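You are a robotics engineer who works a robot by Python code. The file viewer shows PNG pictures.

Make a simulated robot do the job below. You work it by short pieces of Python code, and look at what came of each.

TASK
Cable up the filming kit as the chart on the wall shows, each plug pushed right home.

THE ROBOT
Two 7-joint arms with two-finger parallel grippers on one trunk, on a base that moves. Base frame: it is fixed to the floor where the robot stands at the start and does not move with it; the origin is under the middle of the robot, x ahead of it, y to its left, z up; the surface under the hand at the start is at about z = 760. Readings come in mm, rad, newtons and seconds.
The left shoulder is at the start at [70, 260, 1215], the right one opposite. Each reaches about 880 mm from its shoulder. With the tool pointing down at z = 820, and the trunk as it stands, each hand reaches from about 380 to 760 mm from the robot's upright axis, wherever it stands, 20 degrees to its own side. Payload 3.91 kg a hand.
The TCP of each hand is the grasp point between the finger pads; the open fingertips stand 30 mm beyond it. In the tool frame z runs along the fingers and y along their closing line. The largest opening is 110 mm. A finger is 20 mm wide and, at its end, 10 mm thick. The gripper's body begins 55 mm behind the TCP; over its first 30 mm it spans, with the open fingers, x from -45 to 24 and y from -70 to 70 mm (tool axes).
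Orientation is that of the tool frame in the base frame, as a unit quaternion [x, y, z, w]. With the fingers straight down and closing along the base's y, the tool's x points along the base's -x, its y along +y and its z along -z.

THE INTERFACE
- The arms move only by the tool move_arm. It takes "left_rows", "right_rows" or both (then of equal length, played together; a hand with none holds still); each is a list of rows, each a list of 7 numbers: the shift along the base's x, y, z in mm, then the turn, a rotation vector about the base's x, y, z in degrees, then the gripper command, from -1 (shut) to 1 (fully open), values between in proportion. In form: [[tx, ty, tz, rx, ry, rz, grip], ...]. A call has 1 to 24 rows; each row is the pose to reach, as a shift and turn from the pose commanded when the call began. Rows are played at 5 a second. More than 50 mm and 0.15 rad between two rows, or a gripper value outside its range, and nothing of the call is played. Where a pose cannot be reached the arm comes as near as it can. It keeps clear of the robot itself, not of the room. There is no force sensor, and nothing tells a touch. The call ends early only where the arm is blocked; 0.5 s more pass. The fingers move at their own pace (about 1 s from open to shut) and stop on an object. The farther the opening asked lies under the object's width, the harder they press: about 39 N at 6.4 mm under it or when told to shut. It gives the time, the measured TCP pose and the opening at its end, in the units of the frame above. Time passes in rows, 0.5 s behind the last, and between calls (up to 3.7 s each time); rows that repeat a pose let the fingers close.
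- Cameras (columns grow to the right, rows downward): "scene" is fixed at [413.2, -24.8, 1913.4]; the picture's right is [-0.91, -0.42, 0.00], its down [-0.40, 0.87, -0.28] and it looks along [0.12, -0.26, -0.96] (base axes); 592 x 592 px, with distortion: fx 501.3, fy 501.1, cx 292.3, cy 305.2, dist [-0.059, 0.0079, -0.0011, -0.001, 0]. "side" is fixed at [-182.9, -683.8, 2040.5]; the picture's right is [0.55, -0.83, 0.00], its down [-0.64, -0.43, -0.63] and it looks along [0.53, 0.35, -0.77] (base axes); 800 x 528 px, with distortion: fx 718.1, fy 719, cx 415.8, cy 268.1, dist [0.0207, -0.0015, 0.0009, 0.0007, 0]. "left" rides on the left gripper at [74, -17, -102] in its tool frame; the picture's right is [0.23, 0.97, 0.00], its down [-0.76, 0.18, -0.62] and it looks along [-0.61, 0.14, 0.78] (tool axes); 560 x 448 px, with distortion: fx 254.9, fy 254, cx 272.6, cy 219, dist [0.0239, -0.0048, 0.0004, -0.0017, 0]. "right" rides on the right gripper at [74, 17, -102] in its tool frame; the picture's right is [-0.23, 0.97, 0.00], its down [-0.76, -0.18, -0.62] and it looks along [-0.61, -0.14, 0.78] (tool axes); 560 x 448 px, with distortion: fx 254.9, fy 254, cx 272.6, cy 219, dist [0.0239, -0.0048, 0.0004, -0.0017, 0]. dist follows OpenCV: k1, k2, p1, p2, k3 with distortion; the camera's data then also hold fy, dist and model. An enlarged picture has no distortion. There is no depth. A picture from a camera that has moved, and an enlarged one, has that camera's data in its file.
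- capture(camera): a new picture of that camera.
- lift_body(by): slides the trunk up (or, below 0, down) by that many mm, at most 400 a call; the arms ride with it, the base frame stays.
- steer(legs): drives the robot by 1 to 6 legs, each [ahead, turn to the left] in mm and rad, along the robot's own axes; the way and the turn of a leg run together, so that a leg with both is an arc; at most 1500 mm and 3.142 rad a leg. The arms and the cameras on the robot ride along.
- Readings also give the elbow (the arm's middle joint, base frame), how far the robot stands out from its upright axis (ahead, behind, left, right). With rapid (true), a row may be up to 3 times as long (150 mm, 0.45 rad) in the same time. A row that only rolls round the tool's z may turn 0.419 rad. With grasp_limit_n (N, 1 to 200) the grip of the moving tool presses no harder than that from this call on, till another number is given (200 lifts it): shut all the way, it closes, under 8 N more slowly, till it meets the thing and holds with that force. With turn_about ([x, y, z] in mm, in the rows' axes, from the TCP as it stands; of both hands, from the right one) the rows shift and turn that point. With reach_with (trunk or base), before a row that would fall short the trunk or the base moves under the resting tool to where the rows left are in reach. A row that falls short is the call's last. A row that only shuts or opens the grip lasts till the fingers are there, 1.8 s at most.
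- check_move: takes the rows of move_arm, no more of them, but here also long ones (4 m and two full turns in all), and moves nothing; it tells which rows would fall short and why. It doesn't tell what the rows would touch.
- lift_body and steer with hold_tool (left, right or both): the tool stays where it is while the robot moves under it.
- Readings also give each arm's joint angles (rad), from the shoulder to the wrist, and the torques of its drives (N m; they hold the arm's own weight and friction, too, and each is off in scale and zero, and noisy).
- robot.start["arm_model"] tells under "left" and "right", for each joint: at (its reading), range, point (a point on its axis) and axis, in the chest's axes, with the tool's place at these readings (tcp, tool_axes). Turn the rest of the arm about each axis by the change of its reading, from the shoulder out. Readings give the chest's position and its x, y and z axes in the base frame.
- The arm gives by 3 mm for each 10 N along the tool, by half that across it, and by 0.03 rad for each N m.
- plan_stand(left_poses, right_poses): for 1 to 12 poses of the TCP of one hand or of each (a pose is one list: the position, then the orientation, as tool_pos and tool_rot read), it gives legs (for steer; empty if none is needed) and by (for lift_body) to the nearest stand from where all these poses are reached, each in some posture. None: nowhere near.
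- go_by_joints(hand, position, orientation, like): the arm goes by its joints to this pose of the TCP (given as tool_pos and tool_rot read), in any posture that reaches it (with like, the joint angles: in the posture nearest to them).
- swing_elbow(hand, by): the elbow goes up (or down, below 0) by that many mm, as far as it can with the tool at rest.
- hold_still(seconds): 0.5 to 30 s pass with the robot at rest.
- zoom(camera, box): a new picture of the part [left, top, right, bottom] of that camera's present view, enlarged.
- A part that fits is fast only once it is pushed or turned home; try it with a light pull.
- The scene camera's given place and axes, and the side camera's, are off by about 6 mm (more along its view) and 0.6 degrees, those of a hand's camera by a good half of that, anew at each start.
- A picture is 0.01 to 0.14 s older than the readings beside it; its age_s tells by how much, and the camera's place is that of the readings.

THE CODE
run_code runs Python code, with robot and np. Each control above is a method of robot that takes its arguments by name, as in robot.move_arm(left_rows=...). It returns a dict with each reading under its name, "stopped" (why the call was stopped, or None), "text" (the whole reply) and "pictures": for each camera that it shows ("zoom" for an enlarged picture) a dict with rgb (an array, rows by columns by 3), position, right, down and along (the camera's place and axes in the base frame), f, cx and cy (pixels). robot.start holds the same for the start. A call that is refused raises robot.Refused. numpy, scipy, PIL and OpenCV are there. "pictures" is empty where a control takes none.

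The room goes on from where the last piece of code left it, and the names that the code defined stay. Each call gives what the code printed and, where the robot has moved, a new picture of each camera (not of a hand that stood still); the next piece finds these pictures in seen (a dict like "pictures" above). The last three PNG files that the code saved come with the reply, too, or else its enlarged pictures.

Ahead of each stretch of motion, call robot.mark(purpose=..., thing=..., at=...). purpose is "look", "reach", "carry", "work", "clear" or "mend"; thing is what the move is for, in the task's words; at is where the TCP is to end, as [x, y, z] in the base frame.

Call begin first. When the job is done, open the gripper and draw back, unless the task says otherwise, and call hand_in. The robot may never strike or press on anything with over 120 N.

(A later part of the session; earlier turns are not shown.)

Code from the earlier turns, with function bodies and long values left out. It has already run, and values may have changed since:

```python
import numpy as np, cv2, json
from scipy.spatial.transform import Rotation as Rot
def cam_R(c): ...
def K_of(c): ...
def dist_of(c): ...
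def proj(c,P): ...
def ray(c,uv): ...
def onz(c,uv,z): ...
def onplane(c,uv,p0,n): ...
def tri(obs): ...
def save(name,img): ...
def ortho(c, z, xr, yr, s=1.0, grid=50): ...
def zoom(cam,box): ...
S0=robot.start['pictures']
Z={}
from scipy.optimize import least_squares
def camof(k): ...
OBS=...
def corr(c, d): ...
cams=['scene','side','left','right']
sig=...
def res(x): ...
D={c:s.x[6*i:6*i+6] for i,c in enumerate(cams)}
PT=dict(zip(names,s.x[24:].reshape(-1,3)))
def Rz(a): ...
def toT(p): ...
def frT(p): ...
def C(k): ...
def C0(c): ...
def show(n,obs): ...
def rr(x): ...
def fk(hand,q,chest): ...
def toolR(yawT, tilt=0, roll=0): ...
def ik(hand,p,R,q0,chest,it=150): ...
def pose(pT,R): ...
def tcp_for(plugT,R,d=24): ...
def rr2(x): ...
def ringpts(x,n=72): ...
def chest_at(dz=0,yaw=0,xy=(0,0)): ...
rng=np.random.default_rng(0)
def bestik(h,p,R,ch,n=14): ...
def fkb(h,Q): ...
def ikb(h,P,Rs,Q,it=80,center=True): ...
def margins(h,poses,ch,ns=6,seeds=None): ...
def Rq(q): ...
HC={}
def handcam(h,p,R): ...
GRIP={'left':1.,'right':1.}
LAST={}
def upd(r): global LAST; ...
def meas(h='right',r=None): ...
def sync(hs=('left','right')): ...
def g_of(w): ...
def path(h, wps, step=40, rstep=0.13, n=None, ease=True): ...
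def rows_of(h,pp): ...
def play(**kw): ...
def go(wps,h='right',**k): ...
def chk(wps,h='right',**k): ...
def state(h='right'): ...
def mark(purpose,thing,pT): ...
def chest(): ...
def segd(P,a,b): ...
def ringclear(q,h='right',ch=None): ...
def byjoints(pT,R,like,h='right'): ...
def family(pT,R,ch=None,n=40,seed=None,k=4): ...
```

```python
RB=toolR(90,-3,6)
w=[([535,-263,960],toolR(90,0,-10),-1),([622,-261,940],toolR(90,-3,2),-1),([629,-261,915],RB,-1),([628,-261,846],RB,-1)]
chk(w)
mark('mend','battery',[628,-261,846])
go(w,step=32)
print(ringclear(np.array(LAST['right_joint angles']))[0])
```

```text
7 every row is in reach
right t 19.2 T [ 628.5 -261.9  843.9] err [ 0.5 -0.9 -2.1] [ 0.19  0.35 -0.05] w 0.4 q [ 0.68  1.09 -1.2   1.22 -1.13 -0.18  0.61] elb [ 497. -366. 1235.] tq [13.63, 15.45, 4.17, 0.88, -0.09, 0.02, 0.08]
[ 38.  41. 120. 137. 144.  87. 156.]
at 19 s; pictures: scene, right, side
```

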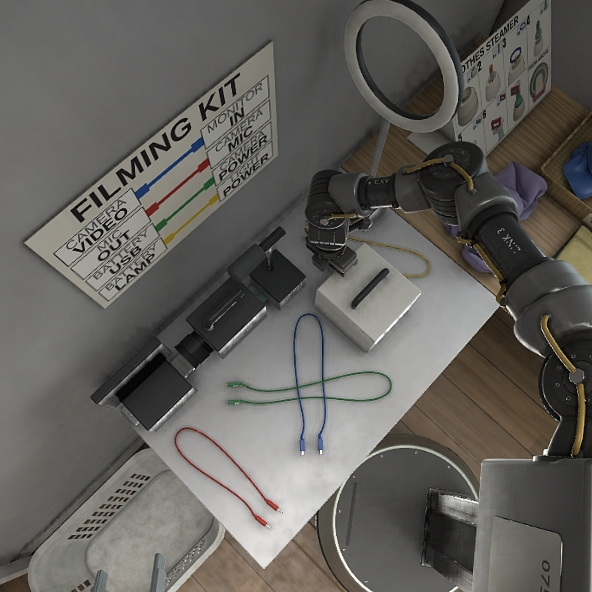

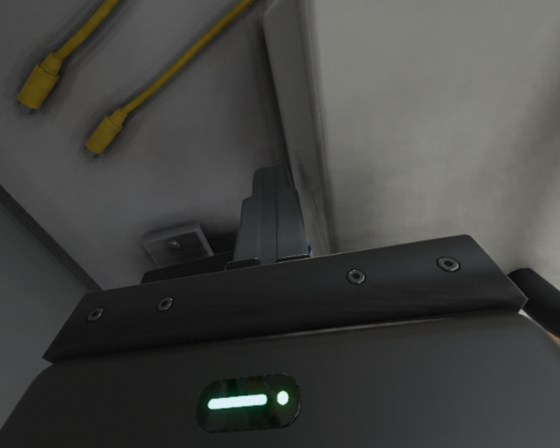

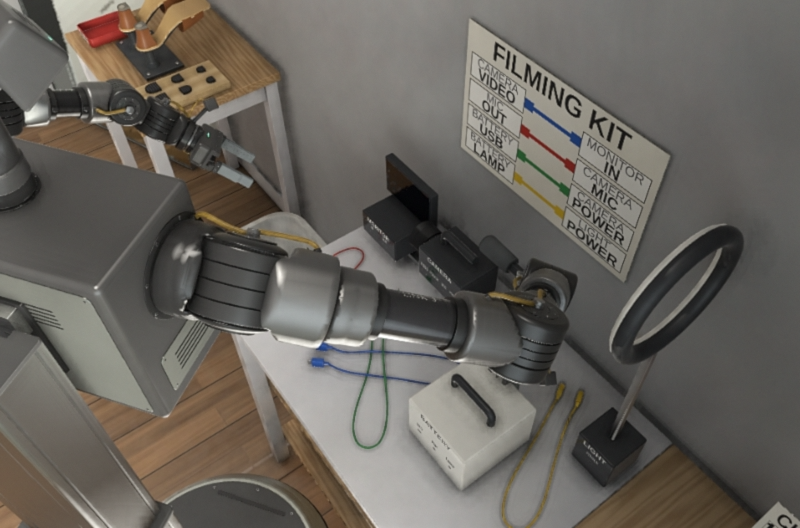

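```python
Z['r_yel2']=zoom('right',[0,35,160,163])
mark('work','battery',[592,-261,846])
go([([592,-261,846],RB,-1)],step=5)
Z['side_bat4']=zoom('side',[395,385,528,500])
```

```text
right t 21.4 T [ 602.4 -262.7  844.7] err [10.4 -1.7 -1.3] [ 0.34 -0.62 -0.26] w 0.4 q [ 0.61  1.14 -1.18  1.38 -1.09 -0.22  0.71] elb [ 485. -386. 1242.] tq [3.48, 11.5, -0.96, 4.48, -3.89, 2.65, 0.04]
at 21 s; pictures: scene, right, side, 087_zoom.png, 089_zoom.png
```

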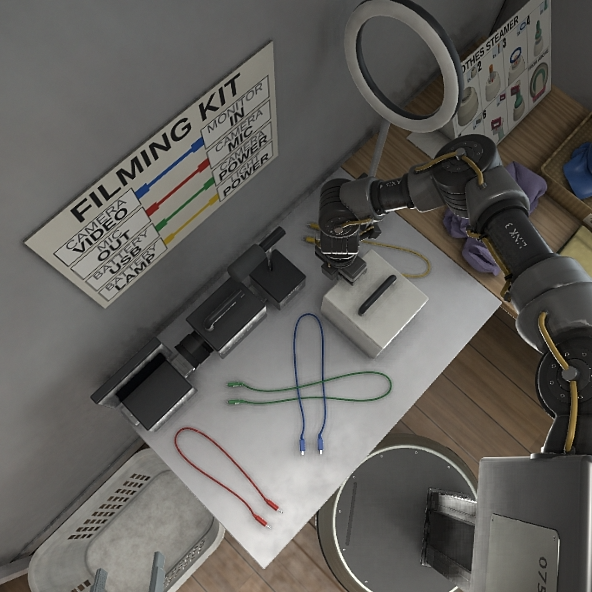

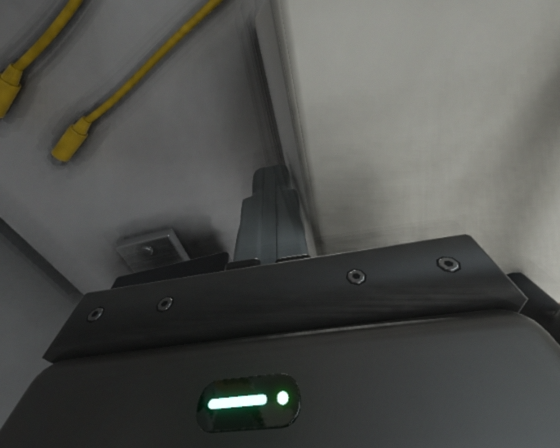

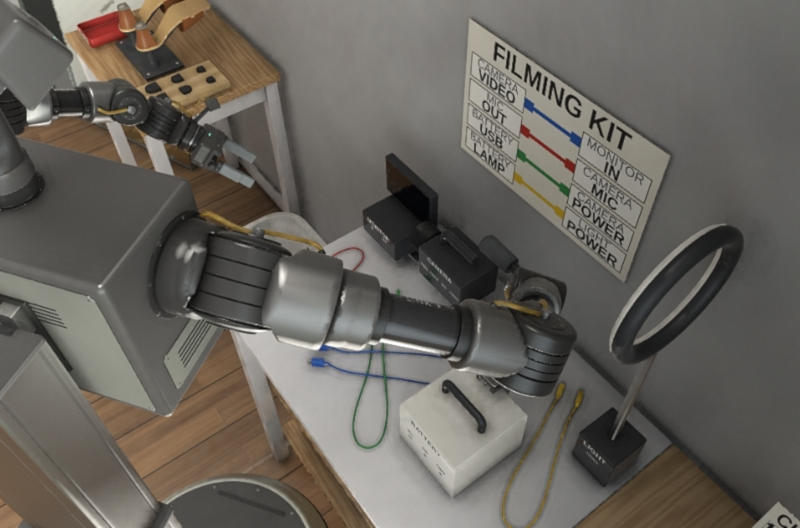

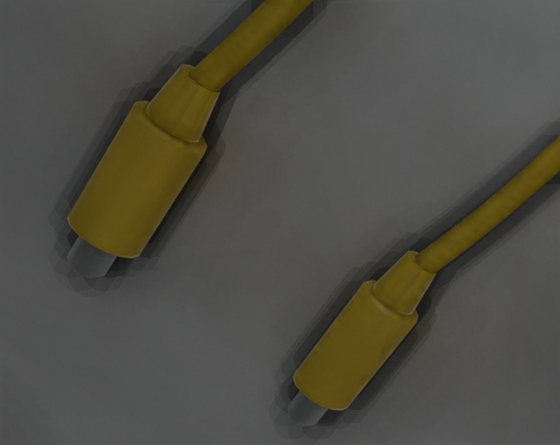

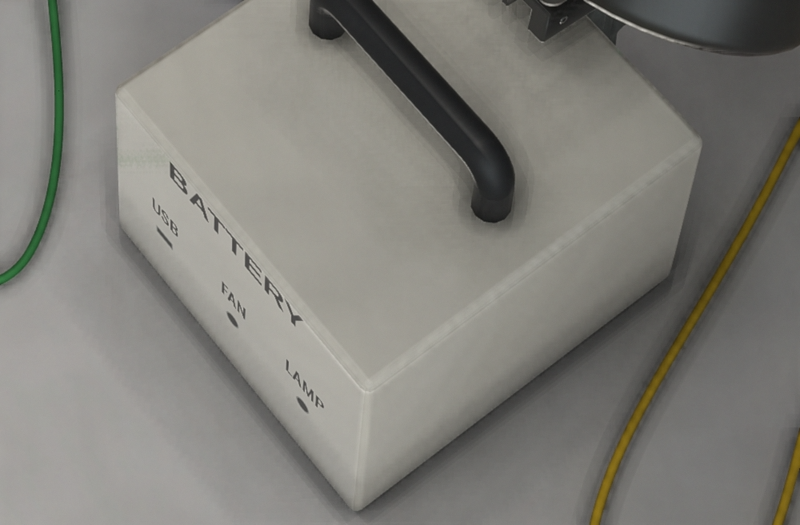

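```python
for n,uv in[('TFL',(119,95)),('TFR',(368,389)),('TBR',(699,142))]: print(n,np.round(toT(onz(C('side_bat4'),uv,874)),1))
for n,uv in[('USB',(165,238)),('FAN',(232,320)),('LAMP',(302,405))]: print(n,np.round(toT(onz(C('side_bat4'),uv,802)),1))
def force(tq0,r=None,d=24,js=(0,1,2,3,4,5)):
    r=r or LAST; q=np.array(r['right_joint angles']); tp,Rt,pts,axs=fk('right',q,chest())
    Jv=np.cross(axs,tp+Rt[:,2]*d-pts)/1000; dt=np.array(r['right_joint torques'])-tq0
    w=np.array([.3,.3,.4,.6,2,2,0]); F=np.linalg.lstsq(Jv*w[:,None],dt*w,rcond=None)[0]
    return np.round(toT(F),1)
print('force by the hand',force(np.array([13.63,15.45,4.17,0.88,-0.09,0.02,0.08]),d=8))
```

```text
TFL [ 416.9 -185.2  874. ]
TFR [ 417.8 -339.6  874. ]
TBR [ 585.5 -339.2  874. ]
USB [ 415.5 -216.7  802. ]
FAN [ 415.4 -261.4  802. ]
LAMP [ 415.5 -306.4  802. ]
force by the hand [-19.4   0.7  -0.7]
at 21 s; pictures: none, as the robot has not moved
```

```python
Z['r_fing0']=zoom('right',[205,150,345,275])
dB1=toT(PT['B1t']-PT['B1b']); yB1=np.degrees(np.arctan2(dB1[1],dB1[0])); print('B1 yaw',yB1)
cB1=toT(PT['B1b'])+dB1/np.linalg.norm(dB1)*22; print(cB1)
hov=[cB1[0],cB1[1],875]
w=[([612,-261,855],RB,-1),([612,-250,935],toolR(92,-3,3),-1),([570,-170,965],toolR(100),-.8),([460,10,930],toolR(128),g_of(50)),(hov,toolR(yB1),g_of(50))]
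chk(w)
mark('reach','blue plug',hov)
go(w,step=42)
Z['r_b1']=zoom('right',[190,50,400,218])
```

```text
B1 yaw 136.1758746660889
[402.417  74.976 765.487]
14 every row is in reach
right t 24.7 T [400.6  74.8 874.3] err [-1.8 -0.2 -0.7] [-0.15  0.38  0.04] w 50.2 q [ 1.13  0.41 -1.89  1.84 -1.18 -0.52  1.18] elb [ 539.  -96. 1225.] tq [19.59, 1.17, 4.63, 3.05, 0.13, 0.01, 0.03]
at 25 s; pictures: scene, right, side, 091_zoom.png, 094_zoom.png
```

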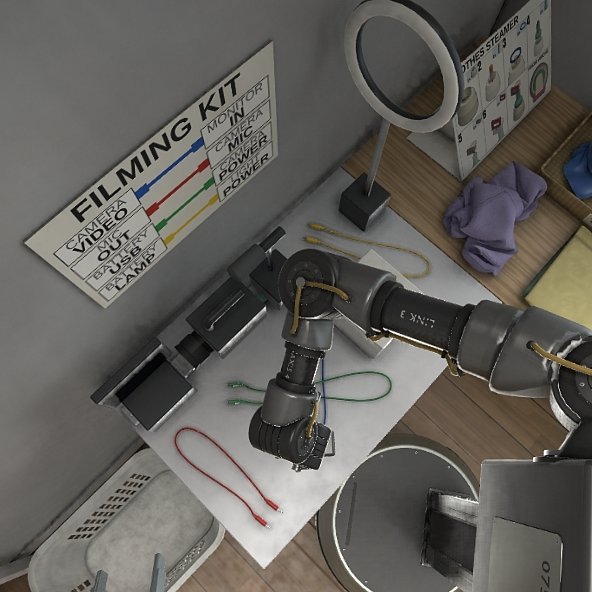

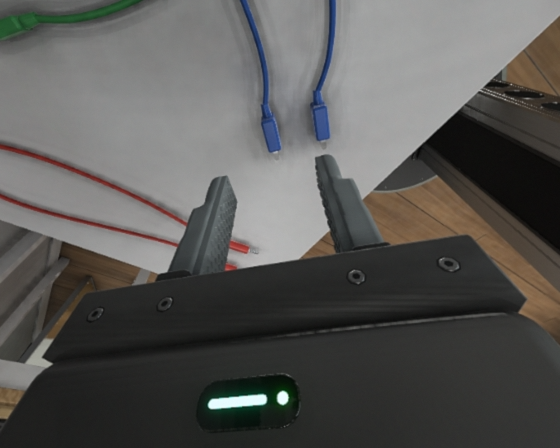

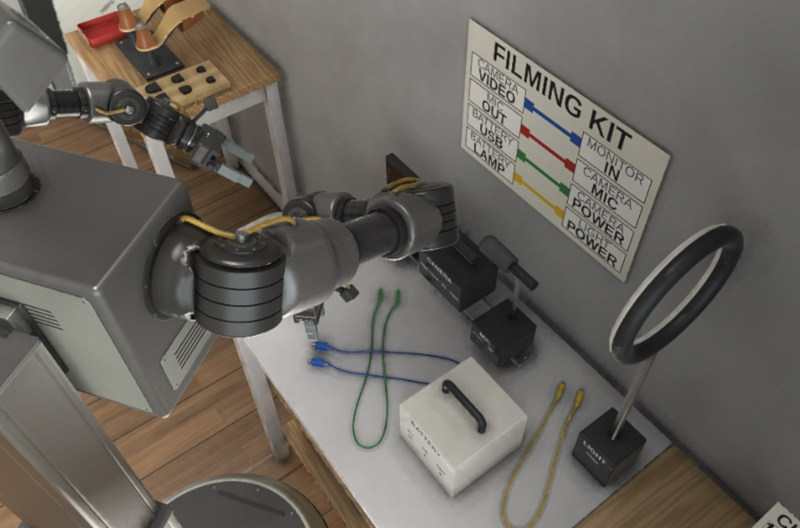

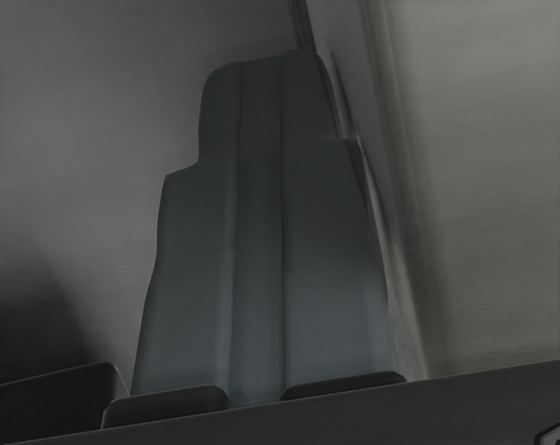

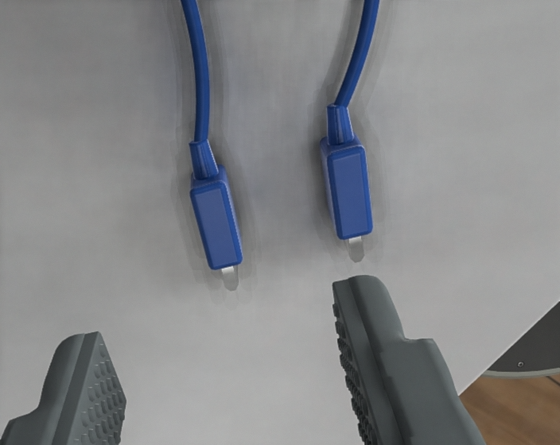

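```python
Z['r_b1z']=zoom('right',[250,85,343,160])
Z['r_f50']=zoom('right',[200,140,350,260])
Z['l_fing1']=zoom('left',[350,90,490,230])
```

```text
at 25 s; pictures: 096_zoom.png, 097_zoom.png, 098_zoom.png
```

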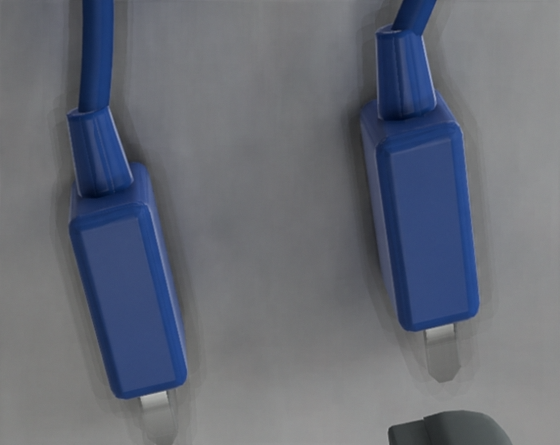

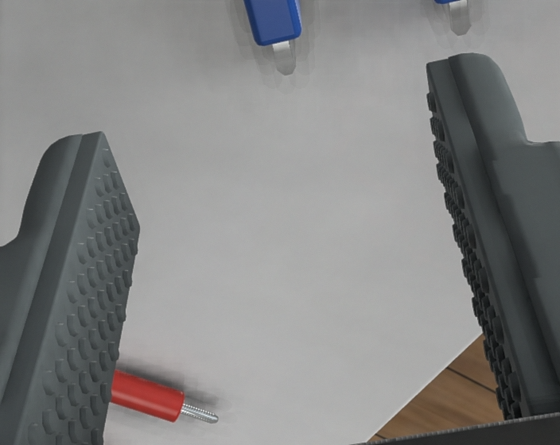

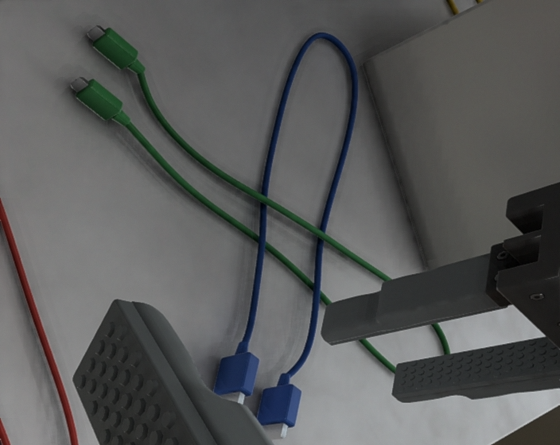

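```python
def add(n,*o): OBS.setdefault(n,[]).extend(o)
add('monIN',('l_mon1',(151.5,307))); add('monOUT',('l_mon1',(303,311)))
add('camVID',('l_cam1',(52,251.5)),('side_cam',(147,278))); add('camPOW',('l_cam1',(118.5,256.5)),('side_cam',(204,337)))
add('camMIC',('l_cam1',(182.5,262)),('side_cam',(263,395))); add('camPH',('l_cam1',(242,267)),('side_cam',(323,456)))
add('micPH',('l_cam1',(211,379)),('side_mic',(225,336)),('sc_mic',(306,427))); add('micOUT',('l_cam1',(269,380)))
add('Y2b',('r_yel1',(203,123)),('r_yel2',(202,79))); add('Y2t',('r_yel1',(120,270)),('r_yel2',(86,270)))
add('Y1b',('r_yel1',(366,270)),('r_yel2',(424,261))); add('Y1t',('r_yel1',(279,404)),('r_yel2',(303,420)))
add('G2b',('r_green1',(213,270))); add('G2t',('r_green1',(167,340))); add('G1b',('r_green1',(301,304))); add('G1t',('r_green1',(255,372)))
add('R2t',('r_f50',(218,419)),('l_blue1',(150,406))); add('R2b',('l_blue1',(101,290))); add('R1b',('l_blue1',(27,335)))
add('B1b',('r_b1z',(89,117)),('l_blue1',(333,102))); add('B2b',('r_b1z',(400,36)),('l_blue1',(391,150)))
add('batTBR',('r_han1',(33,88)),('r_han2',(50,91)),('side_bat2',(755,122)))
# nominal camera-in-tool
c=seen['right']; tp,Rt=meas('right'); print(Rt.T@(c['position']-tp), Rt.T@(Z['r_b1z']['position']-tp), HC['right'][0])
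Rn=np.array([[-0.2272,0.9738,0],[-0.7611,-0.1776,-0.6238],[-0.6075,-0.1417,0.7816]]); u_,s_,v_=np.linalg.svd(Rn); Rn=u_@v_
print(np.degrees(Rot.from_matrix((cam_R(c)@Rt)@Rn.T).as_rotvec()),np.degrees(Rot.from_matrix(HC['right'][1]@Rn.T).as_rotvec()))
def toolcam(k):
    c=dict(Z[k]); c['position']=np.array([74,17,-101.5]); c['right'],c['down'],c['along']=Rn; return c
FOB=[('r_f50',(102,132),1,-25.1),('r_f50',(139,228),-1,-25.1),('r_f50',(428,64),1,25.1),('r_mic',(311,83),1,54.9),('r_mic',(312,184),-1,54.9),('r_light',(42,338),1,-54.9),('r_fing0',(260,58),1,0)]
def restkey(k): return (camof(k),)+tuple(np.round(Z[k]['position'],1))
def runBA(verbose=True):
    global D,PT,DP,FA
    names=[n for n in OBS if len({restkey(k) for k,_ in OBS[n]})>1]
    rests=sorted({restkey(k) for n in names for k,_ in OBS[n] if camof(k) in('left','right')})
    P0=np.array([PT[n] if n in PT else tri([(C(k),np.array(uv,float)) for k,uv in OBS[n]])[0] for n in names])
    byk={}
    for i,n in enumerate(names):
        for k,uv in OBS[n]:
            mm=1.0 if n[:4] in('batT','batB','monT','camT','micT','ligT') else (.45 if n[0] in 'BGYR' else .12)
            byk.setdefault(k,[]).append((i,uv,np.hypot(.8,mm*Z[k]['f']/np.linalg.norm(P0[i]-Z[k]['position']))))
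    byk={k:(np.array([a[0] for a in v]),np.array([a[1] for a in v],float),np.array([a[2] for a in v])) for k,v in byk.items()}
    nr=len(rests); ps=np.array([.8,.8,.8,.0015,.0015,.0015])
    def unpack(x): return {c:x[6*i:6*i+6] for i,c in enumerate(cams)},{r:x[26+6*i:32+6*i] for i,r in enumerate(rests)},x[26+6*nr:].reshape(-1,3)
    def res(x):
        D,DP,P=unpack(x); r=[]
        for k,(I,UV,S) in byk.items():
            r.append(((proj(corr(Z[k],D[camof(k)]+DP.get(restkey(k),0)),P[I])-UV)/S[:,None]).ravel())
        for k,uv,sx,y in FOB: r.append((proj(corr(toolcam(k),D['right']),[sx*x[24],y,x[25]])[0]-uv)/2)
        r.append([(x[24]-9.5)/1,(x[25]-29.7)/.4])
        for c in cams: r.append(D[c]/sig[c])
        for a in rests: r.append(DP[a]/ps)
        return np.concatenate(r)
    x0=np.r_[np.concatenate([D[c] for c in cams]),9.5,29.7,np.zeros(6*nr),P0.ravel()]
    xs=np.r_[np.tile([1,1,1,.002,.002,.002],4),1,1,np.tile([1,1,1,.002,.002,.002],nr),np.ones(P0.size)]
    s=least_squares(res,x0,x_scale=xs,loss='soft_l1',f_scale=2)
    D,DP,P=unpack(s.x); PT.update(zip(names,P)); FA=s.x[24:26]
    cov=np.linalg.inv(s.jac.T@s.jac)
    if verbose:
        print('rms',np.sqrt(np.mean(s.fun**2)),'finger',FA); print(D); print('sd right',np.sqrt(np.diag(cov))[18:24])
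        for a in rests: print(a[0],np.round(toT(a[1:])),np.round(DP[a][:3],1),np.round(DP[a][3:]*1000,1))
        for k,uv,sx,y in FOB: print(k,np.round(proj(corr(toolcam(k),D['right']),[sx*FA[0],y,FA[1]])[0]-uv,1),end=' ')
        print()
        for i,n in enumerate(names): print(n,np.round(toT(PT[n]),1),np.round(np.sqrt(np.diag(cov))[26+6*nr+3*i:29+6*nr+3*i],1),np.round([np.linalg.norm(proj(C(k),PT[n])[0]-uv) for k,uv in OBS[n]],1))
DP={}
def C(k): return corr(Z[k],D[camof(k)]+DP.get(restkey(k),0))
runBA()
```

```text
[  74.23    17.977 -101.509] [  74.23    17.977 -101.509] [  74.202   16.6   -100.752]
[-0.035  0.136  0.086] [ 0.093 -0.089 -0.055]
rms 0.5530619648200851 finger [ 9.692 29.574]
{'scene': array([ 0.331, -3.089, -3.516, -0.011, -0.001,  0.001]), 'side': array([ 1.906,  2.523,  2.069, -0.004, -0.003, -0.002]), 'left': array([-2.508,  0.919,  0.467, -0.002, -0.004, -0.003]), 'right': array([-0.788, -0.634, -0.52 ,  0.004, -0.004,  0.003])}
sd right [0.325 0.408 0.563 0.002 0.002 0.002]
left [ 248.   11. 1202.] [-0.2 -0.4 -0.1] [-1.5 -0.1  0.3]
left [ 454.  514. 1086.] [-0.1  0.5  0.1] [ 1.2 -0.4 -0.7]
right [ 465. -369. 1294.] [ 0.5 -0.3 -0.3] [ 0.2 -0.6 -0.5]
right [ 479. -323. 1193.] [-0.  -0.2 -0.5] [-0.3 -0.2 -0.1]
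right [ 488. -332. 1093.] [0.1 0.1 0.1] [ 0.1 -0.1 -0. ]
right [442.  11. 976.] [-0.7 -0.4 -0.4] [-0.1  0.4  0.3]
right [ 623. -331.  952.] [-0.3  0.4  0.1] [0.3 0.2 0.1]
r_f50 [ 2.3 -0.9] r_f50 [3.1 2.1] r_f50 [-3.9  0.6] r_mic [ 0.4 -0.9] r_mic [-1.6 -3. ] r_light [-1.4  0.5] r_fing0 [1.2 1.2] 
monIN [651.6 241.7 809.3] [0.7 0.8 1. ] [0.5 0.5 0.2]
monOUT [651.3 192.  809.2] [0.7 0.7 1. ] [1.5 1.2 0.3 0.6]
camVID [651.1  45.9 859.5] [0.6 0.6 0.9] [0.4 0.8 1.  0.9 0.2]
camPOW [651.2  13.1 859.3] [0.6 0.6 0.9] [0.7 0.3 0.7 0.3 1.1]
camMIC [651.1 -19.9 859.4] [0.6 0.6 0.9] [0.5 0.4 0.1 0.3]
camPH [651.  -53.  859.5] [0.6 0.6 0.9] [0.1 0.4 0.1 0.3]
micOUT [ 650.7 -173.1  809.7] [0.6 0.6 1. ] [0.6 0.2 0.3 0.3]
lightP [ 649.3 -452.8  799.5] [1.  0.8 1.9] [0.2 0.2]
batUSB [ 450.1 -213.1  803.2] [0.6 0.6 1.1] [0. 0.]
batFAN [ 450.2 -258.1  803.2] [0.6 0.6 1.1] [0.2 0.1]
G1t [592.8 126.9 767.3] [0.7 0.7 1.1] [1.1 1.4 1.  1.1 1.2]
G2t [622.9 100.4 767.1] [0.8 0.7 1.2] [1.8 1.6 1.4 0.5 0.8]
G1b [565.5  95.8 764.5] [0.7 0.7 1.1] [1.2 1.5 0.4 0.2 1.5]
G2b [595.1  69.6 764.5] [0.7 0.6 1.1] [0.6 1.2 1.5 2.4 1.3]
B1b [418.9  58.9 767.8] [0.6 0.6 1.1] [0.  1.8 0.7 1.7 2.2]
B1t [386.5  89.6 767.8] [0.7 0.7 1.5] [1.1 1.2 1.5]
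B2b [391.4  29.6 767.6] [0.6 0.6 1.1] [1.2 0.6 0.9 1.2]
B2t [359.5  60.  768.9] [0.7 0.7 2.4] [1.2 1.3]
Y1t [ 749.5 -291.2  763.1] [1.  0.7 1.5] [0.4 1.9 0.5 0.3 0.3]
Y1b [ 710.1 -312.8  764. ] [0.9 0.7 1.6] [0.4 1.2 2.5 1.3 1.9]
Y2t [ 768.2 -326.1  763.7] [1.1 0.8 1.6] [1.1 1.3 0.5 0.3]
Y2b [ 729.  -347.6  764.1] [1.  0.8 1.7] [0.4 2.2 3.  0.7 0.5]
R1t [329.1 246.7 763.3] [0.8 0.9 1.5] [0.1 0.4 0.4]
R2t [334.4 206.8 762.6] [0.7 0.7 1. ] [1.3 0.4 0.5 0.7 1.3]
R1b [378.2 252.9 762.8] [0.7 0.8 1.1] [1.3 0.6 0.3 0.6]
R2b [383.2 213.  763.3] [0.7 0.7 1.1] [0.5 1.3 0.8 1.7]
batTFL [ 452.  -180.   876.4] [0.9 1.5 2.5] [1.6 0.8]
batTFR [ 452.1 -336.   873.8] [1.  1.  2.1] [0.6 0.8]
batTBR [ 619.5 -336.7  875.5] [1.  0.7 2. ] [1.  4.5 1.1 0.5 1.4]
batTBL [ 618.1 -179.6  877. ] [0.9 0.8 1.4] [1.7 0.5 0.8]
batBFL [ 452.2 -180.4  760.4] [1.  1.7 3.6] [3.5 1.7]
monTFR [654.2 154.  853.1] [1.1 1.1 1.6] [3.5 2.4 0.7]
monTFL [655.1 279.5 849.2] [1.5 1.2 2.7] [0.9 0.9]
camTFL [654.1  65.6 918.7] [1.  1.  1.5] [1.2 1.  0.3]
micTFR [ 653.3 -196.2  850.7] [0.9 0.9 1.4] [0.5 0.3 0.3]
ligTFL [ 652.  -412.3  844.4] [1.1 1.  2.2] [0.  1.7 2.1]
ligTBL [ 738.1 -412.4  844.8] [1.3 1.1 2.2] [1.8 1.3 0.6]
micPH [ 650.7 -133.   809.7] [0.6 0.6 1. ] [0.1 0.2 0.4]
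at 25 s; pictures: none, as the robot has not moved
```

```python
ZT=757.7
U=frT([1,0,0]); V=frT([0,1,0])
c=C('r_b1z')
for nm,pts in(('B1',[(82,231),(138,217),(176,378),(118,390)]),('B2',[(389,153),(452,138),(467,307),(412,317)])):
    P=np.array([toT(onz(c,uv,777.7)) for uv in pts]); d=(P[2]+P[3]-P[0]-P[1])/2
    print(nm,P.mean(0),'len',np.linalg.norm(d),'yaw',np.degrees(np.arctan2(d[1],d[0])),'w',np.linalg.norm(P[0]-P[1]))
def facept(k,uv,u): return toT(onplane(C(k),uv,frT([u,0,0]),U))
print([np.round(facept('l_mon1',uv,651.5),1) for uv in[(133,297),(186,299),(171,317),(118,316)]])
print([np.round(facept('l_cam1',uv,651.2),1) for uv in[(114,250),(137,251),(123,263),(101,262)]])
def plug_lines(kind):
    L,W,T,tl,tw,tt={'blue':(27,20,11.5,10,14,4.5),'green':(25,15,9,7,8.4,2.6),'red':(27,11,11,14,3.5,3.5),'yellow':(26,12,12,10,5.5,5.5)}[kind]
    segs=[]
    def box(x0,x1,w,t):
        if kind in('red','yellow'):
            a=np.linspace(0,2*np.pi,17); r=[(w/2*np.cos(b),w/2*np.sin(b)) for b in a]
        else: r=[(w/2,t/2),(-w/2,t/2),(-w/2,-t/2),(w/2,-t/2),(w/2,t/2)]
        for i in range(len(r)-1):
            for x in(x0,x1): segs.append([(x,*r[i]),(x,*r[i+1])])
            if len(r)==5: segs.append([(x0,*r[i]),(x1,*r[i])])
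    box(-L/2,L/2,W,T); box(L/2,L/2+tl,tw,tt); segs.append([(-L/2-9,0,0),(L/2+tl,0,0)])
    return np.array(segs,float)
def draw(c,segsW,im=None,col=(255,255,0),gam=1.0,sc=1):
    if im is None:
        im=(255*(c['rgb']/255.)**gam).astype(np.uint8)
        if sc!=1: im=cv2.resize(im,None,fx=sc,fy=sc,interpolation=cv2.INTER_CUBIC)
    for s_ in segsW:
        q=((proj(c,s_)+.5)*sc-.5)*16
        if np.abs(q).max()<1e6: cv2.line(im,tuple(int(v) for v in q[0]),tuple(int(v) for v in q[1]),col,1,cv2.LINE_AA,4)
    return im
def plugW(kind,cT,yaw,pitch=0,roll=0):
    R=Rot.from_euler('ZYX',[yaw,-pitch,roll],degrees=True).as_matrix()
    return frT(plug_lines(kind)@R.T+cT)
cB1=toT(PT['B1b'])+22.3*np.array([np.cos(np.radians(136.5)),np.sin(np.radians(136.5)),0]); cB2=toT(PT['B2b'])+22.3*np.array([np.cos(np.radians(136.5)),np.sin(np.radians(136.5)),0]); print(cB1,cB2)
sg=np.vstack([plugW('blue',cB1,136.5,0,90),plugW('blue',cB2,136.5,0,90)])
save('o1.png',np.hstack([draw(C(k),sg) for k in('r_b1z','l_blue','l_blue1')]))
save('o2.png',draw(C('side_plugs'),sg,sc=2)[600:,150:700])
```

```text
B1 [402.856  73.865 777.7  ] len 22.143917322722256 yaw 135.93920873961275 w 7.409196872724633
B2 [375.823  44.365 777.7  ] len 21.734517652445057 yaw 136.65391089063164 w 7.83420718949353
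[array([651.5, 250. , 812.8]), array([651.5, 233.5, 812.6]), array([651.5, 233.2, 806. ]), array([651.5, 249.7, 806. ])]
[array([651.2,  19.2, 861.5]), array([651.2,   8.2, 861.8]), array([651.2,   7.1, 857.2]), array([651.2,  17.7, 856.9])]
[402.734  74.222 767.848] [375.183  44.931 767.606]
at 25 s; pictures: o1.png, o2.png
```

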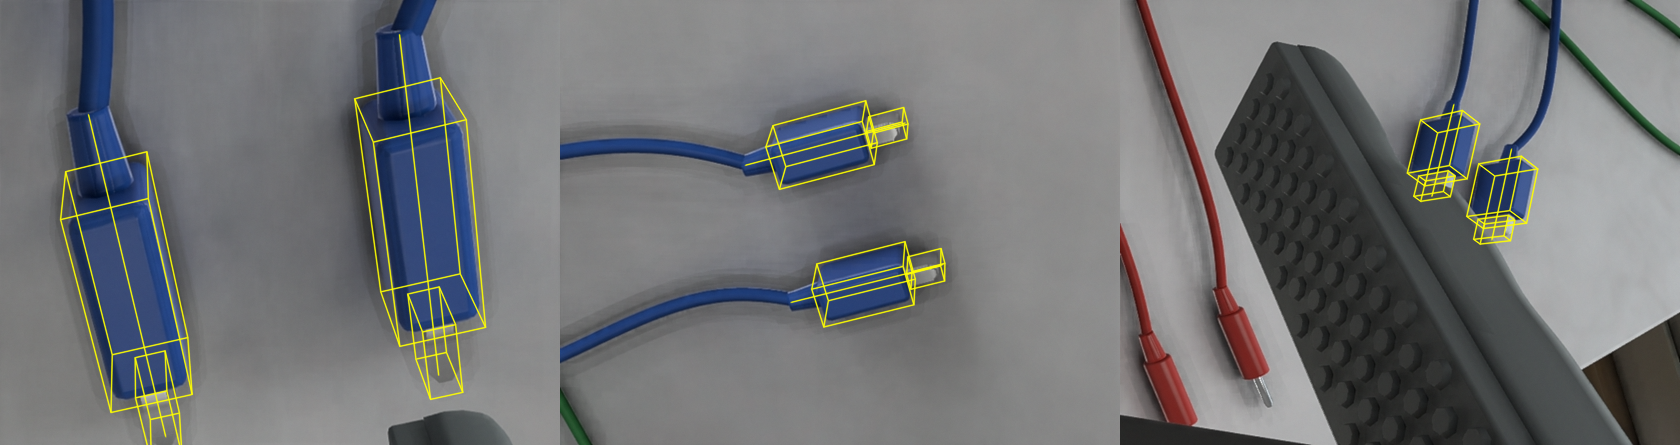

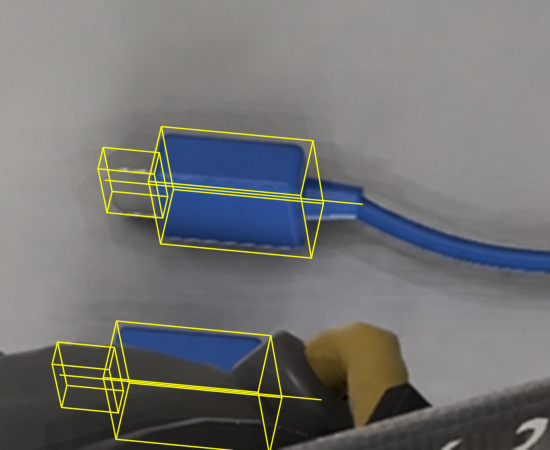

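```python
FT=29.6
def dirs(yaw): a=np.radians(yaw); return np.array([np.cos(a),np.sin(a),0]),np.array([-np.sin(a),np.cos(a),0])
def seq(h,pts):
    return [(frT(p),R,g) for p,R,g in pts]
def tip_path(cT,yaw,side,w,prof):
    # side=-1: plug falls toward its right hand side; prof: (inner face offset, fingertip height)
    d,n=dirs(yaw); o=n*side; R=toolR(yaw)
    return [(np.r_[(np.array(cT)+o*(s+w/2))[:2],ZT+FT+hh],R,g_of(w)) for s,hh in prof]
prof=[(-13,70),(-12,48),(-11.5,30),(-11,19),(-11,14),(-9,13),(-6,13),(-3,14.8),(0,16.6),(3.5,17.7),(7,18),(10,17.5),(12.5,17)]
pts=tip_path([402.8,74.0,0],136,-1,44,prof)
pp=seq('right',pts); print(robot.check_move(right_rows=rows_of('right',pp))['text'])
mark('work','blue plug',pts[-1][0])
play(right=pp)
Z['r_b2']=zoom('right',[190,110,340,230])
Z['l_b2']=zoom('left',[370,160,463,235])
```

```text
every row is in reach
right t 27.8 T [427.8  97.2 803.5] err [ 1.1 -1.7 -0.8] [-0.15  0.38  0.21] w 44.1 q [ 1.03  0.35 -1.92  1.51 -1.   -0.46  0.9 ] elb [ 515.  -85. 1191.] tq [19.67, 0.49, 4.18, 2.59, 0.06, 0.0, 0.07]
at 28 s; pictures: scene, right, side, 101_zoom.png, 102_zoom.png
```

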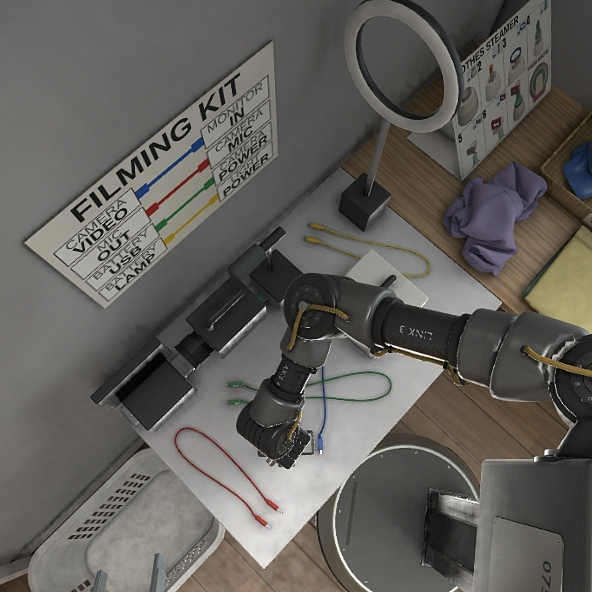

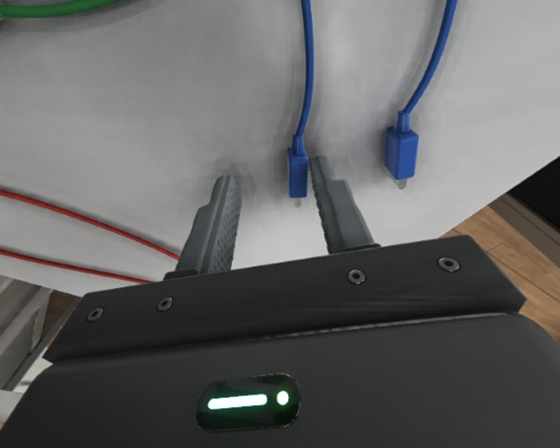

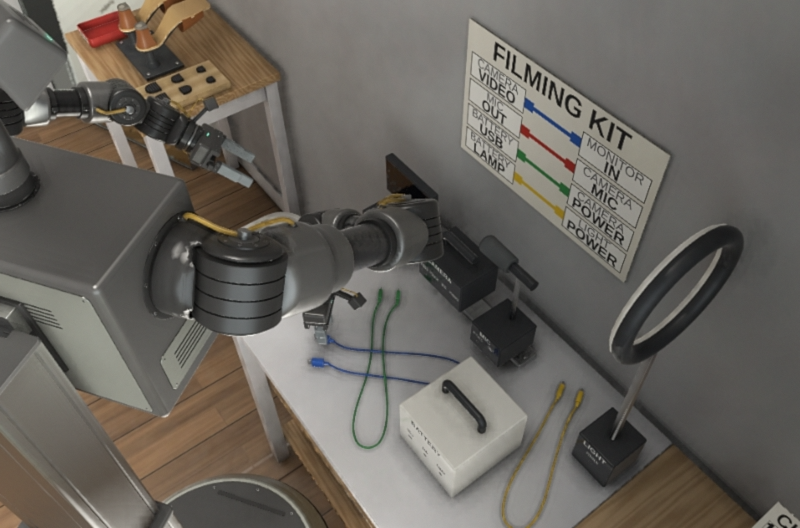

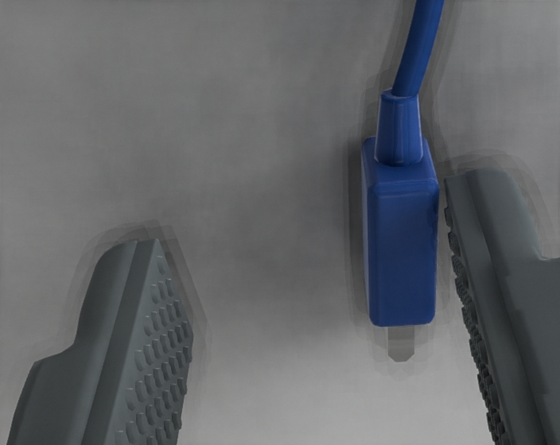

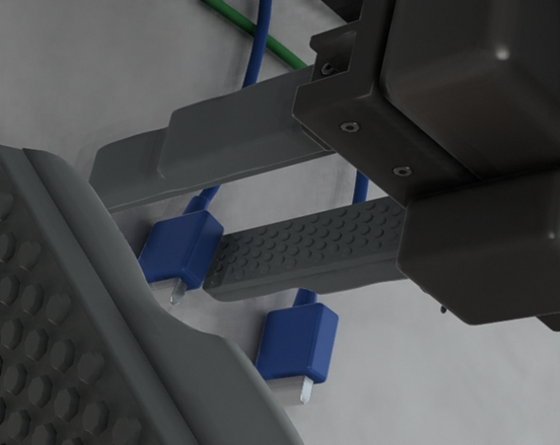

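```python
c=C('r_b2')
P=np.array([toT(onz(c,uv,777.7)) for uv in[(378,194),(430,192),(426,318),(380,319)]]); d=(P[2]+P[3]-P[0]-P[1])/2
print(P.mean(0),np.linalg.norm(d),np.degrees(np.arctan2(d[1],d[0])), toT(onz(c,(400,94),767.8)), toT(onz(c,(401,345),774.8)))
cB1=np.r_[P.mean(0)[:2],767.7]; yB1=np.degrees(np.arctan2(d[1],d[0]))
tc=dict(S0['right']); tc['position']=np.array([74,17,-101.5]); tc['right'],tc['down'],tc['along']=Rn; tc=corr(tc,D['right'])
for uv in[(43,357),(527,300),(85,294),(472,237)]: print(np.round(onplane(tc,uv,[23,0,0],[1,0,0]),1))
for yw,cT in((125,[450,120,768]),(100,[470,135,768]),(70,[490,140,768]),(45,[490,140,768])):
    for roll in(-54,54):
        R=toolR(yw,0,roll); print(yw,roll,'wrist side',np.round(-toT(R[:,2]),2)); family(tcp_for(cT,R,d=33),R,seed=[1.0,.4,-1.9,1.6,-.7,-.4,1.2],k=3)
```

```text
[416.868  88.283 777.7  ] 22.325311341305042 126.56307980045901 [430.068  70.229 767.8  ] [405.885 103.178 774.8  ]
[ 23.  -52.6 -73.1]
[ 23.   53.7 -73.2]
[ 23.  -52.9 -55.2]
[ 23.   54.  -55.9]
125 -54 wrist side [-0.66 -0.46  0.59]
    ([378.0, -203.0, 1048.0], 0.33, 282.0, [0.38, 0.4, -1.83, 1.46, 1.14, -0.85, -0.73])
    ([424.0, -146.0, 1076.0], 0.23, 289.0, [0.62, 0.33, -2.29, 1.43, 1.24, -1.08, -0.44])
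    ([441.0, -104.0, 1096.0], 0.01, 307.0, [0.75, 0.24, -2.55, 1.43, 1.23, -1.24, -0.21])
125 54 wrist side [0.66 0.46 0.59]
    none
100 -54 wrist side [-0.8  -0.14  0.59]
    ([326.0, -118.0, 1030.0], 0.08, 358.0, [0.37, 0.14, -1.72, 1.16, 1.39, -1.11, -0.75])
    ([435.0, -52.0, 1110.0], 0.44, 341.0, [0.79, 0.15, -2.05, 1.35, -0.67, -1.57, 1.44])
    ([374.0, 63.0, 1142.0], 0.0, 395.0, [0.92, -0.22, -2.56, 1.16, -1.38, -1.09, 2.53])
100 54 wrist side [0.8  0.14 0.59]
    none
70 -54 wrist side [-0.76  0.28  0.59]
    ([340.0, -35.0, 1059.0], 0.36, 381.0, [0.55, -0.02, -1.81, 0.87, 0.95, -1.65, -0.0])
    ([350.0, 43.0, 1111.0], 0.13, 395.0, [0.74, -0.18, -1.75, 0.63, -1.29, -1.38, 2.04])
    ([309.0, 90.0, 1134.0], 0.02, 400.0, [0.83, -0.38, -2.48, 0.53, -1.37, -0.67, 2.43])
70 54 wrist side [ 0.76 -0.28  0.59]
    none
45 -54 wrist side [-0.57  0.57  0.59]
    ([314.0, 25.0, 1082.0], 0.03, 397.0, [0.58, -0.19, -1.4, 0.53, 0.37, -1.69, 0.56])
    ([333.0, 24.0, 1089.0], 0.08, 394.0, [0.61, -0.16, -1.3, 0.58, -0.21, -1.71, 1.06])
    ([334.0, 35.0, 1097.0], 0.01, 396.0, [0.64, -0.19, -1.27, 0.51, -0.41, -1.68, 1.24])
45 54 wrist side [ 0.57 -0.57  0.59]
    ([483.0, -95.0, 1140.0], 0.0, 293.0, [0.86, 0.32, -1.73, 0.5, -0.73, 0.92, 1.64])
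    ([493.0, -113.0, 1146.0], 0.14, 273.0, [0.88, 0.38, -1.85, 0.64, -0.5, 0.92, 1.86])
    ([502.0, -120.0, 1156.0], 0.24, 263.0, [0.93, 0.4, -2.18, 0.74, 0.01, 0.93, 2.3])
at 28 s; pictures: none, as the robot has not moved
```

```python
def held(cT,yaw,tilt,roll,d): 
    R=toolR(yaw,tilt,roll); return tcp_for(np.array(cT,float),R,d),R
DG=31.6
p,R=held(cB1,yB1,0,0,DG)
mark('reach','blue plug',p)
go([(p+[0,0,2],R,g_of(30)),(p,R,g_of(24))],step=9)
go([(p,R,-1)],n=1,grasp_limit_n=15)
Z['l_b3']=zoom('left',[370,160,463,235])
def roll_wps(c0,y0,c1,y1,roll,dg,hmid=22,k=6,g=-1):
    w=[(*held([c0[0],c0[1],ZT+hmid-4],y0,0,0,dg),g)]
    for t in np.linspace(0,1,k+1)[1:]:
        c=np.array(c0)*(1-t)+np.array(c1)*t; c[2]=ZT+hmid+8*np.sin(np.pi*t)
        w.append((*held(c,y0*(1-t)+y1*t,0,roll*t**1.3,dg),g))
    w.append((*held(c1,y1,0,roll,dg),g)); return w
cS=np.array([465,150,ZT+12.3]); wroll=roll_wps(cB1,yB1,cS,120,-54,DG)
chk(wroll,step=16,rstep=.11)
```

```text
right t 28.9 T [416.4  88.1 798.6] err [-0.5 -0.2 -0.7] [-0.15  0.29  0.24] w 23.6 q [ 0.99  0.37 -1.88  1.53 -1.01 -0.51  1.05] elb [ 514.  -99. 1178.] tq [19.77, 0.42, 4.18, 2.44, -0.03, 0.13, 0.07]
right t 30.3 T [416.2  88.  798.9] err [-0.7 -0.3 -0.4] [-0.15  0.29  0.24] w 10.0 q [ 0.99  0.37 -1.88  1.53 -1.01 -0.51  1.05] elb [ 514.  -99. 1178.] tq [19.34, 0.3, 4.23, 2.51, 0.13, 0.15, 0.04]
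11 every row is in reach
at 30 s; pictures: scene, right, side, 106_zoom.png
```

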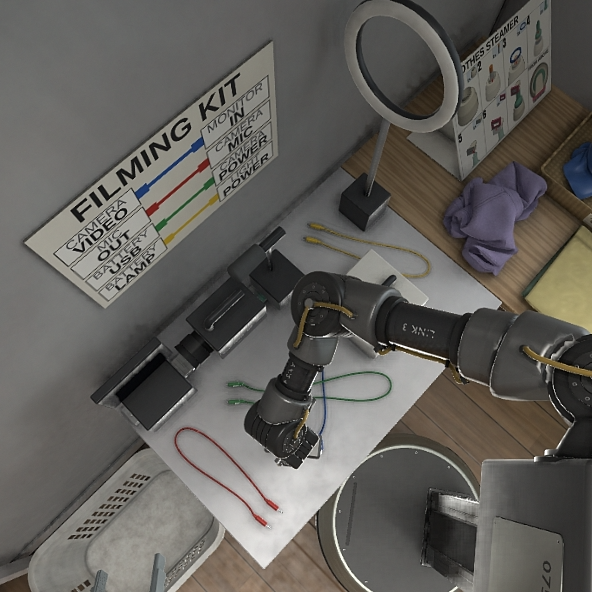

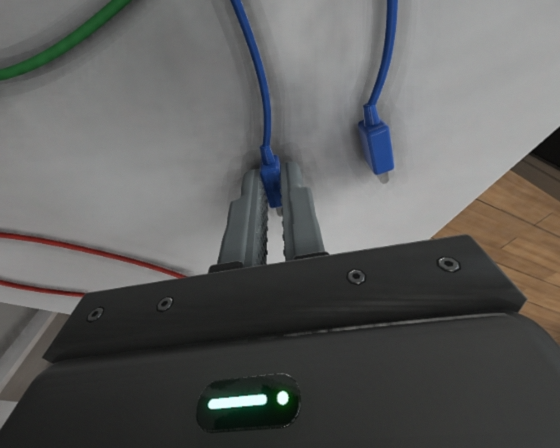

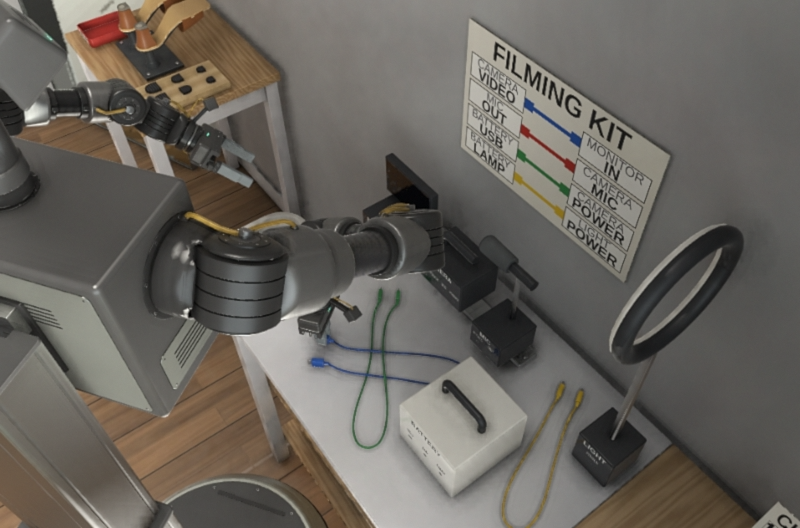

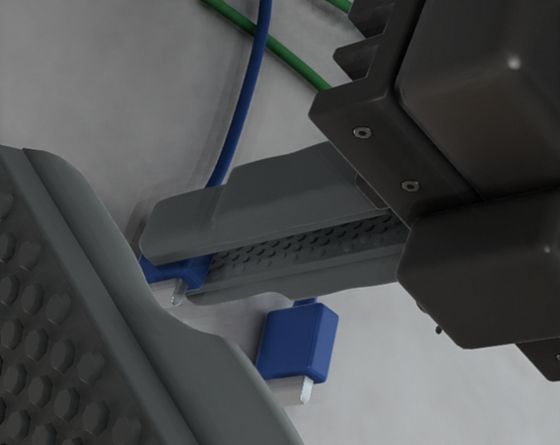

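```python
mark('work','blue plug',wroll[-1][0])
pp=path('right',wroll[:-1],step=16,rstep=.10)
p1,R1,_=wroll[-1]; p0=wroll[-2][0]
pp+=[(frT(p0+(p1-p0)*t),R1,-1) for t in(.5,.85,1)]
play(right=pp)
Z['l_b4']=zoom('left',[340,120,465,220])
Z['r_b4']=zoom('right',[200,100,350,220])
```

```text
right t 34.3 T [443.  139.2 790.7] err [0.1 2.  2.1] [0.11 0.17 0.04] w 9.9 q [ 0.87  0.19 -2.54  1.43  0.78 -1.36  0.26] elb [ 457.  -68. 1122.] tq [12.42, -0.01, 0.88, 2.66, 0.29, 0.04, 0.06]
at 34 s; pictures: scene, right, side, 110_zoom.png, 111_zoom.png
```

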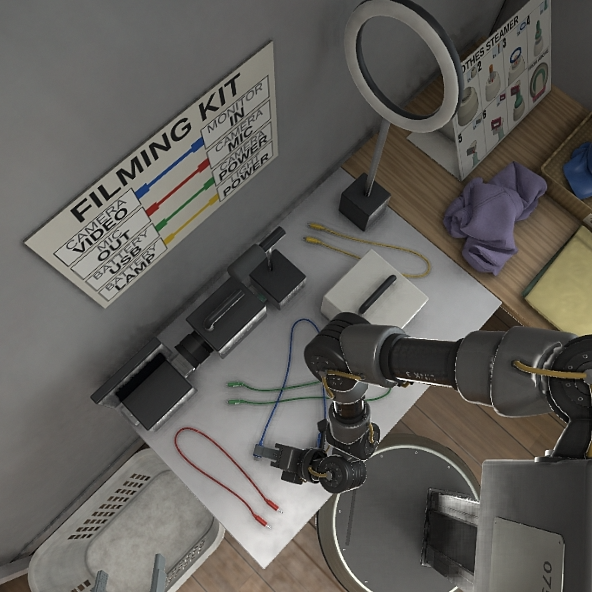

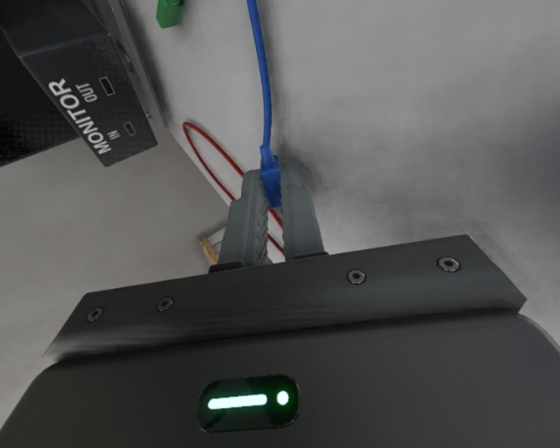

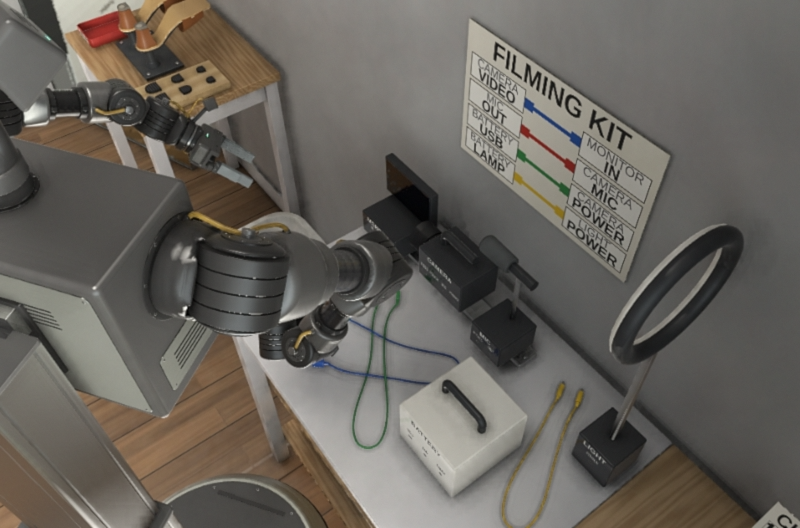

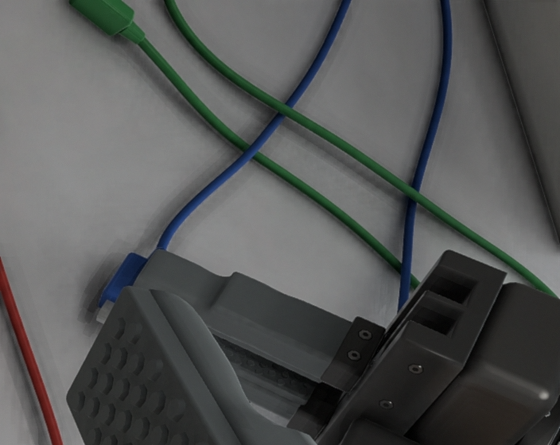

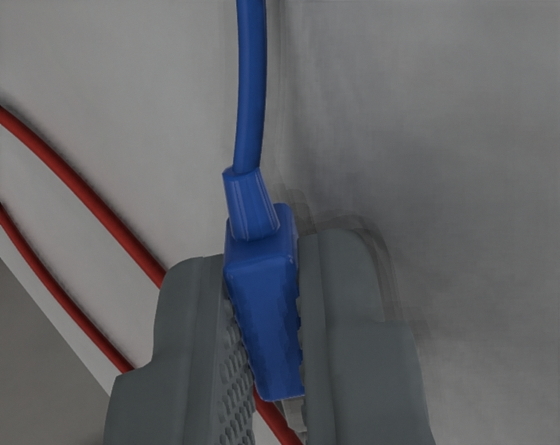

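```python
Z['r_mon1']=zoom('right',[70,65,163,150])
d,n=dirs(120); p1,R1,_=wroll[-1]
mark('clear','blue plug',p1+n*22)
pp=seq('right',[(p1,R1,g_of(16)),(p1,R1,g_of(16)),(p1,R1,g_of(16)),(p1+n*11,R1,g_of(16)),(p1+n*22+[0,0,1],R1,g_of(16))])
play(right=pp)
Z['l_b5']=zoom('left',[340,130,433,205])
Z['sc_b5']=zoom('scene',[215,400,314,499])
```

```text
right t 35.9 T [427.8 128.5 791.1] err [4.  2.3 1.5] [ 0.43 -0.61 -0.06] w 14.8 q [ 0.8   0.16 -2.58  1.41  1.09 -1.38 -0.  ] elb [ 437.  -69. 1107.] tq [6.2, -0.55, -0.7, 4.46, -0.07, -0.17, 0.07]
at 36 s; pictures: scene, right, side, 113_zoom.png, 115_zoom.png, 116_zoom.png
```

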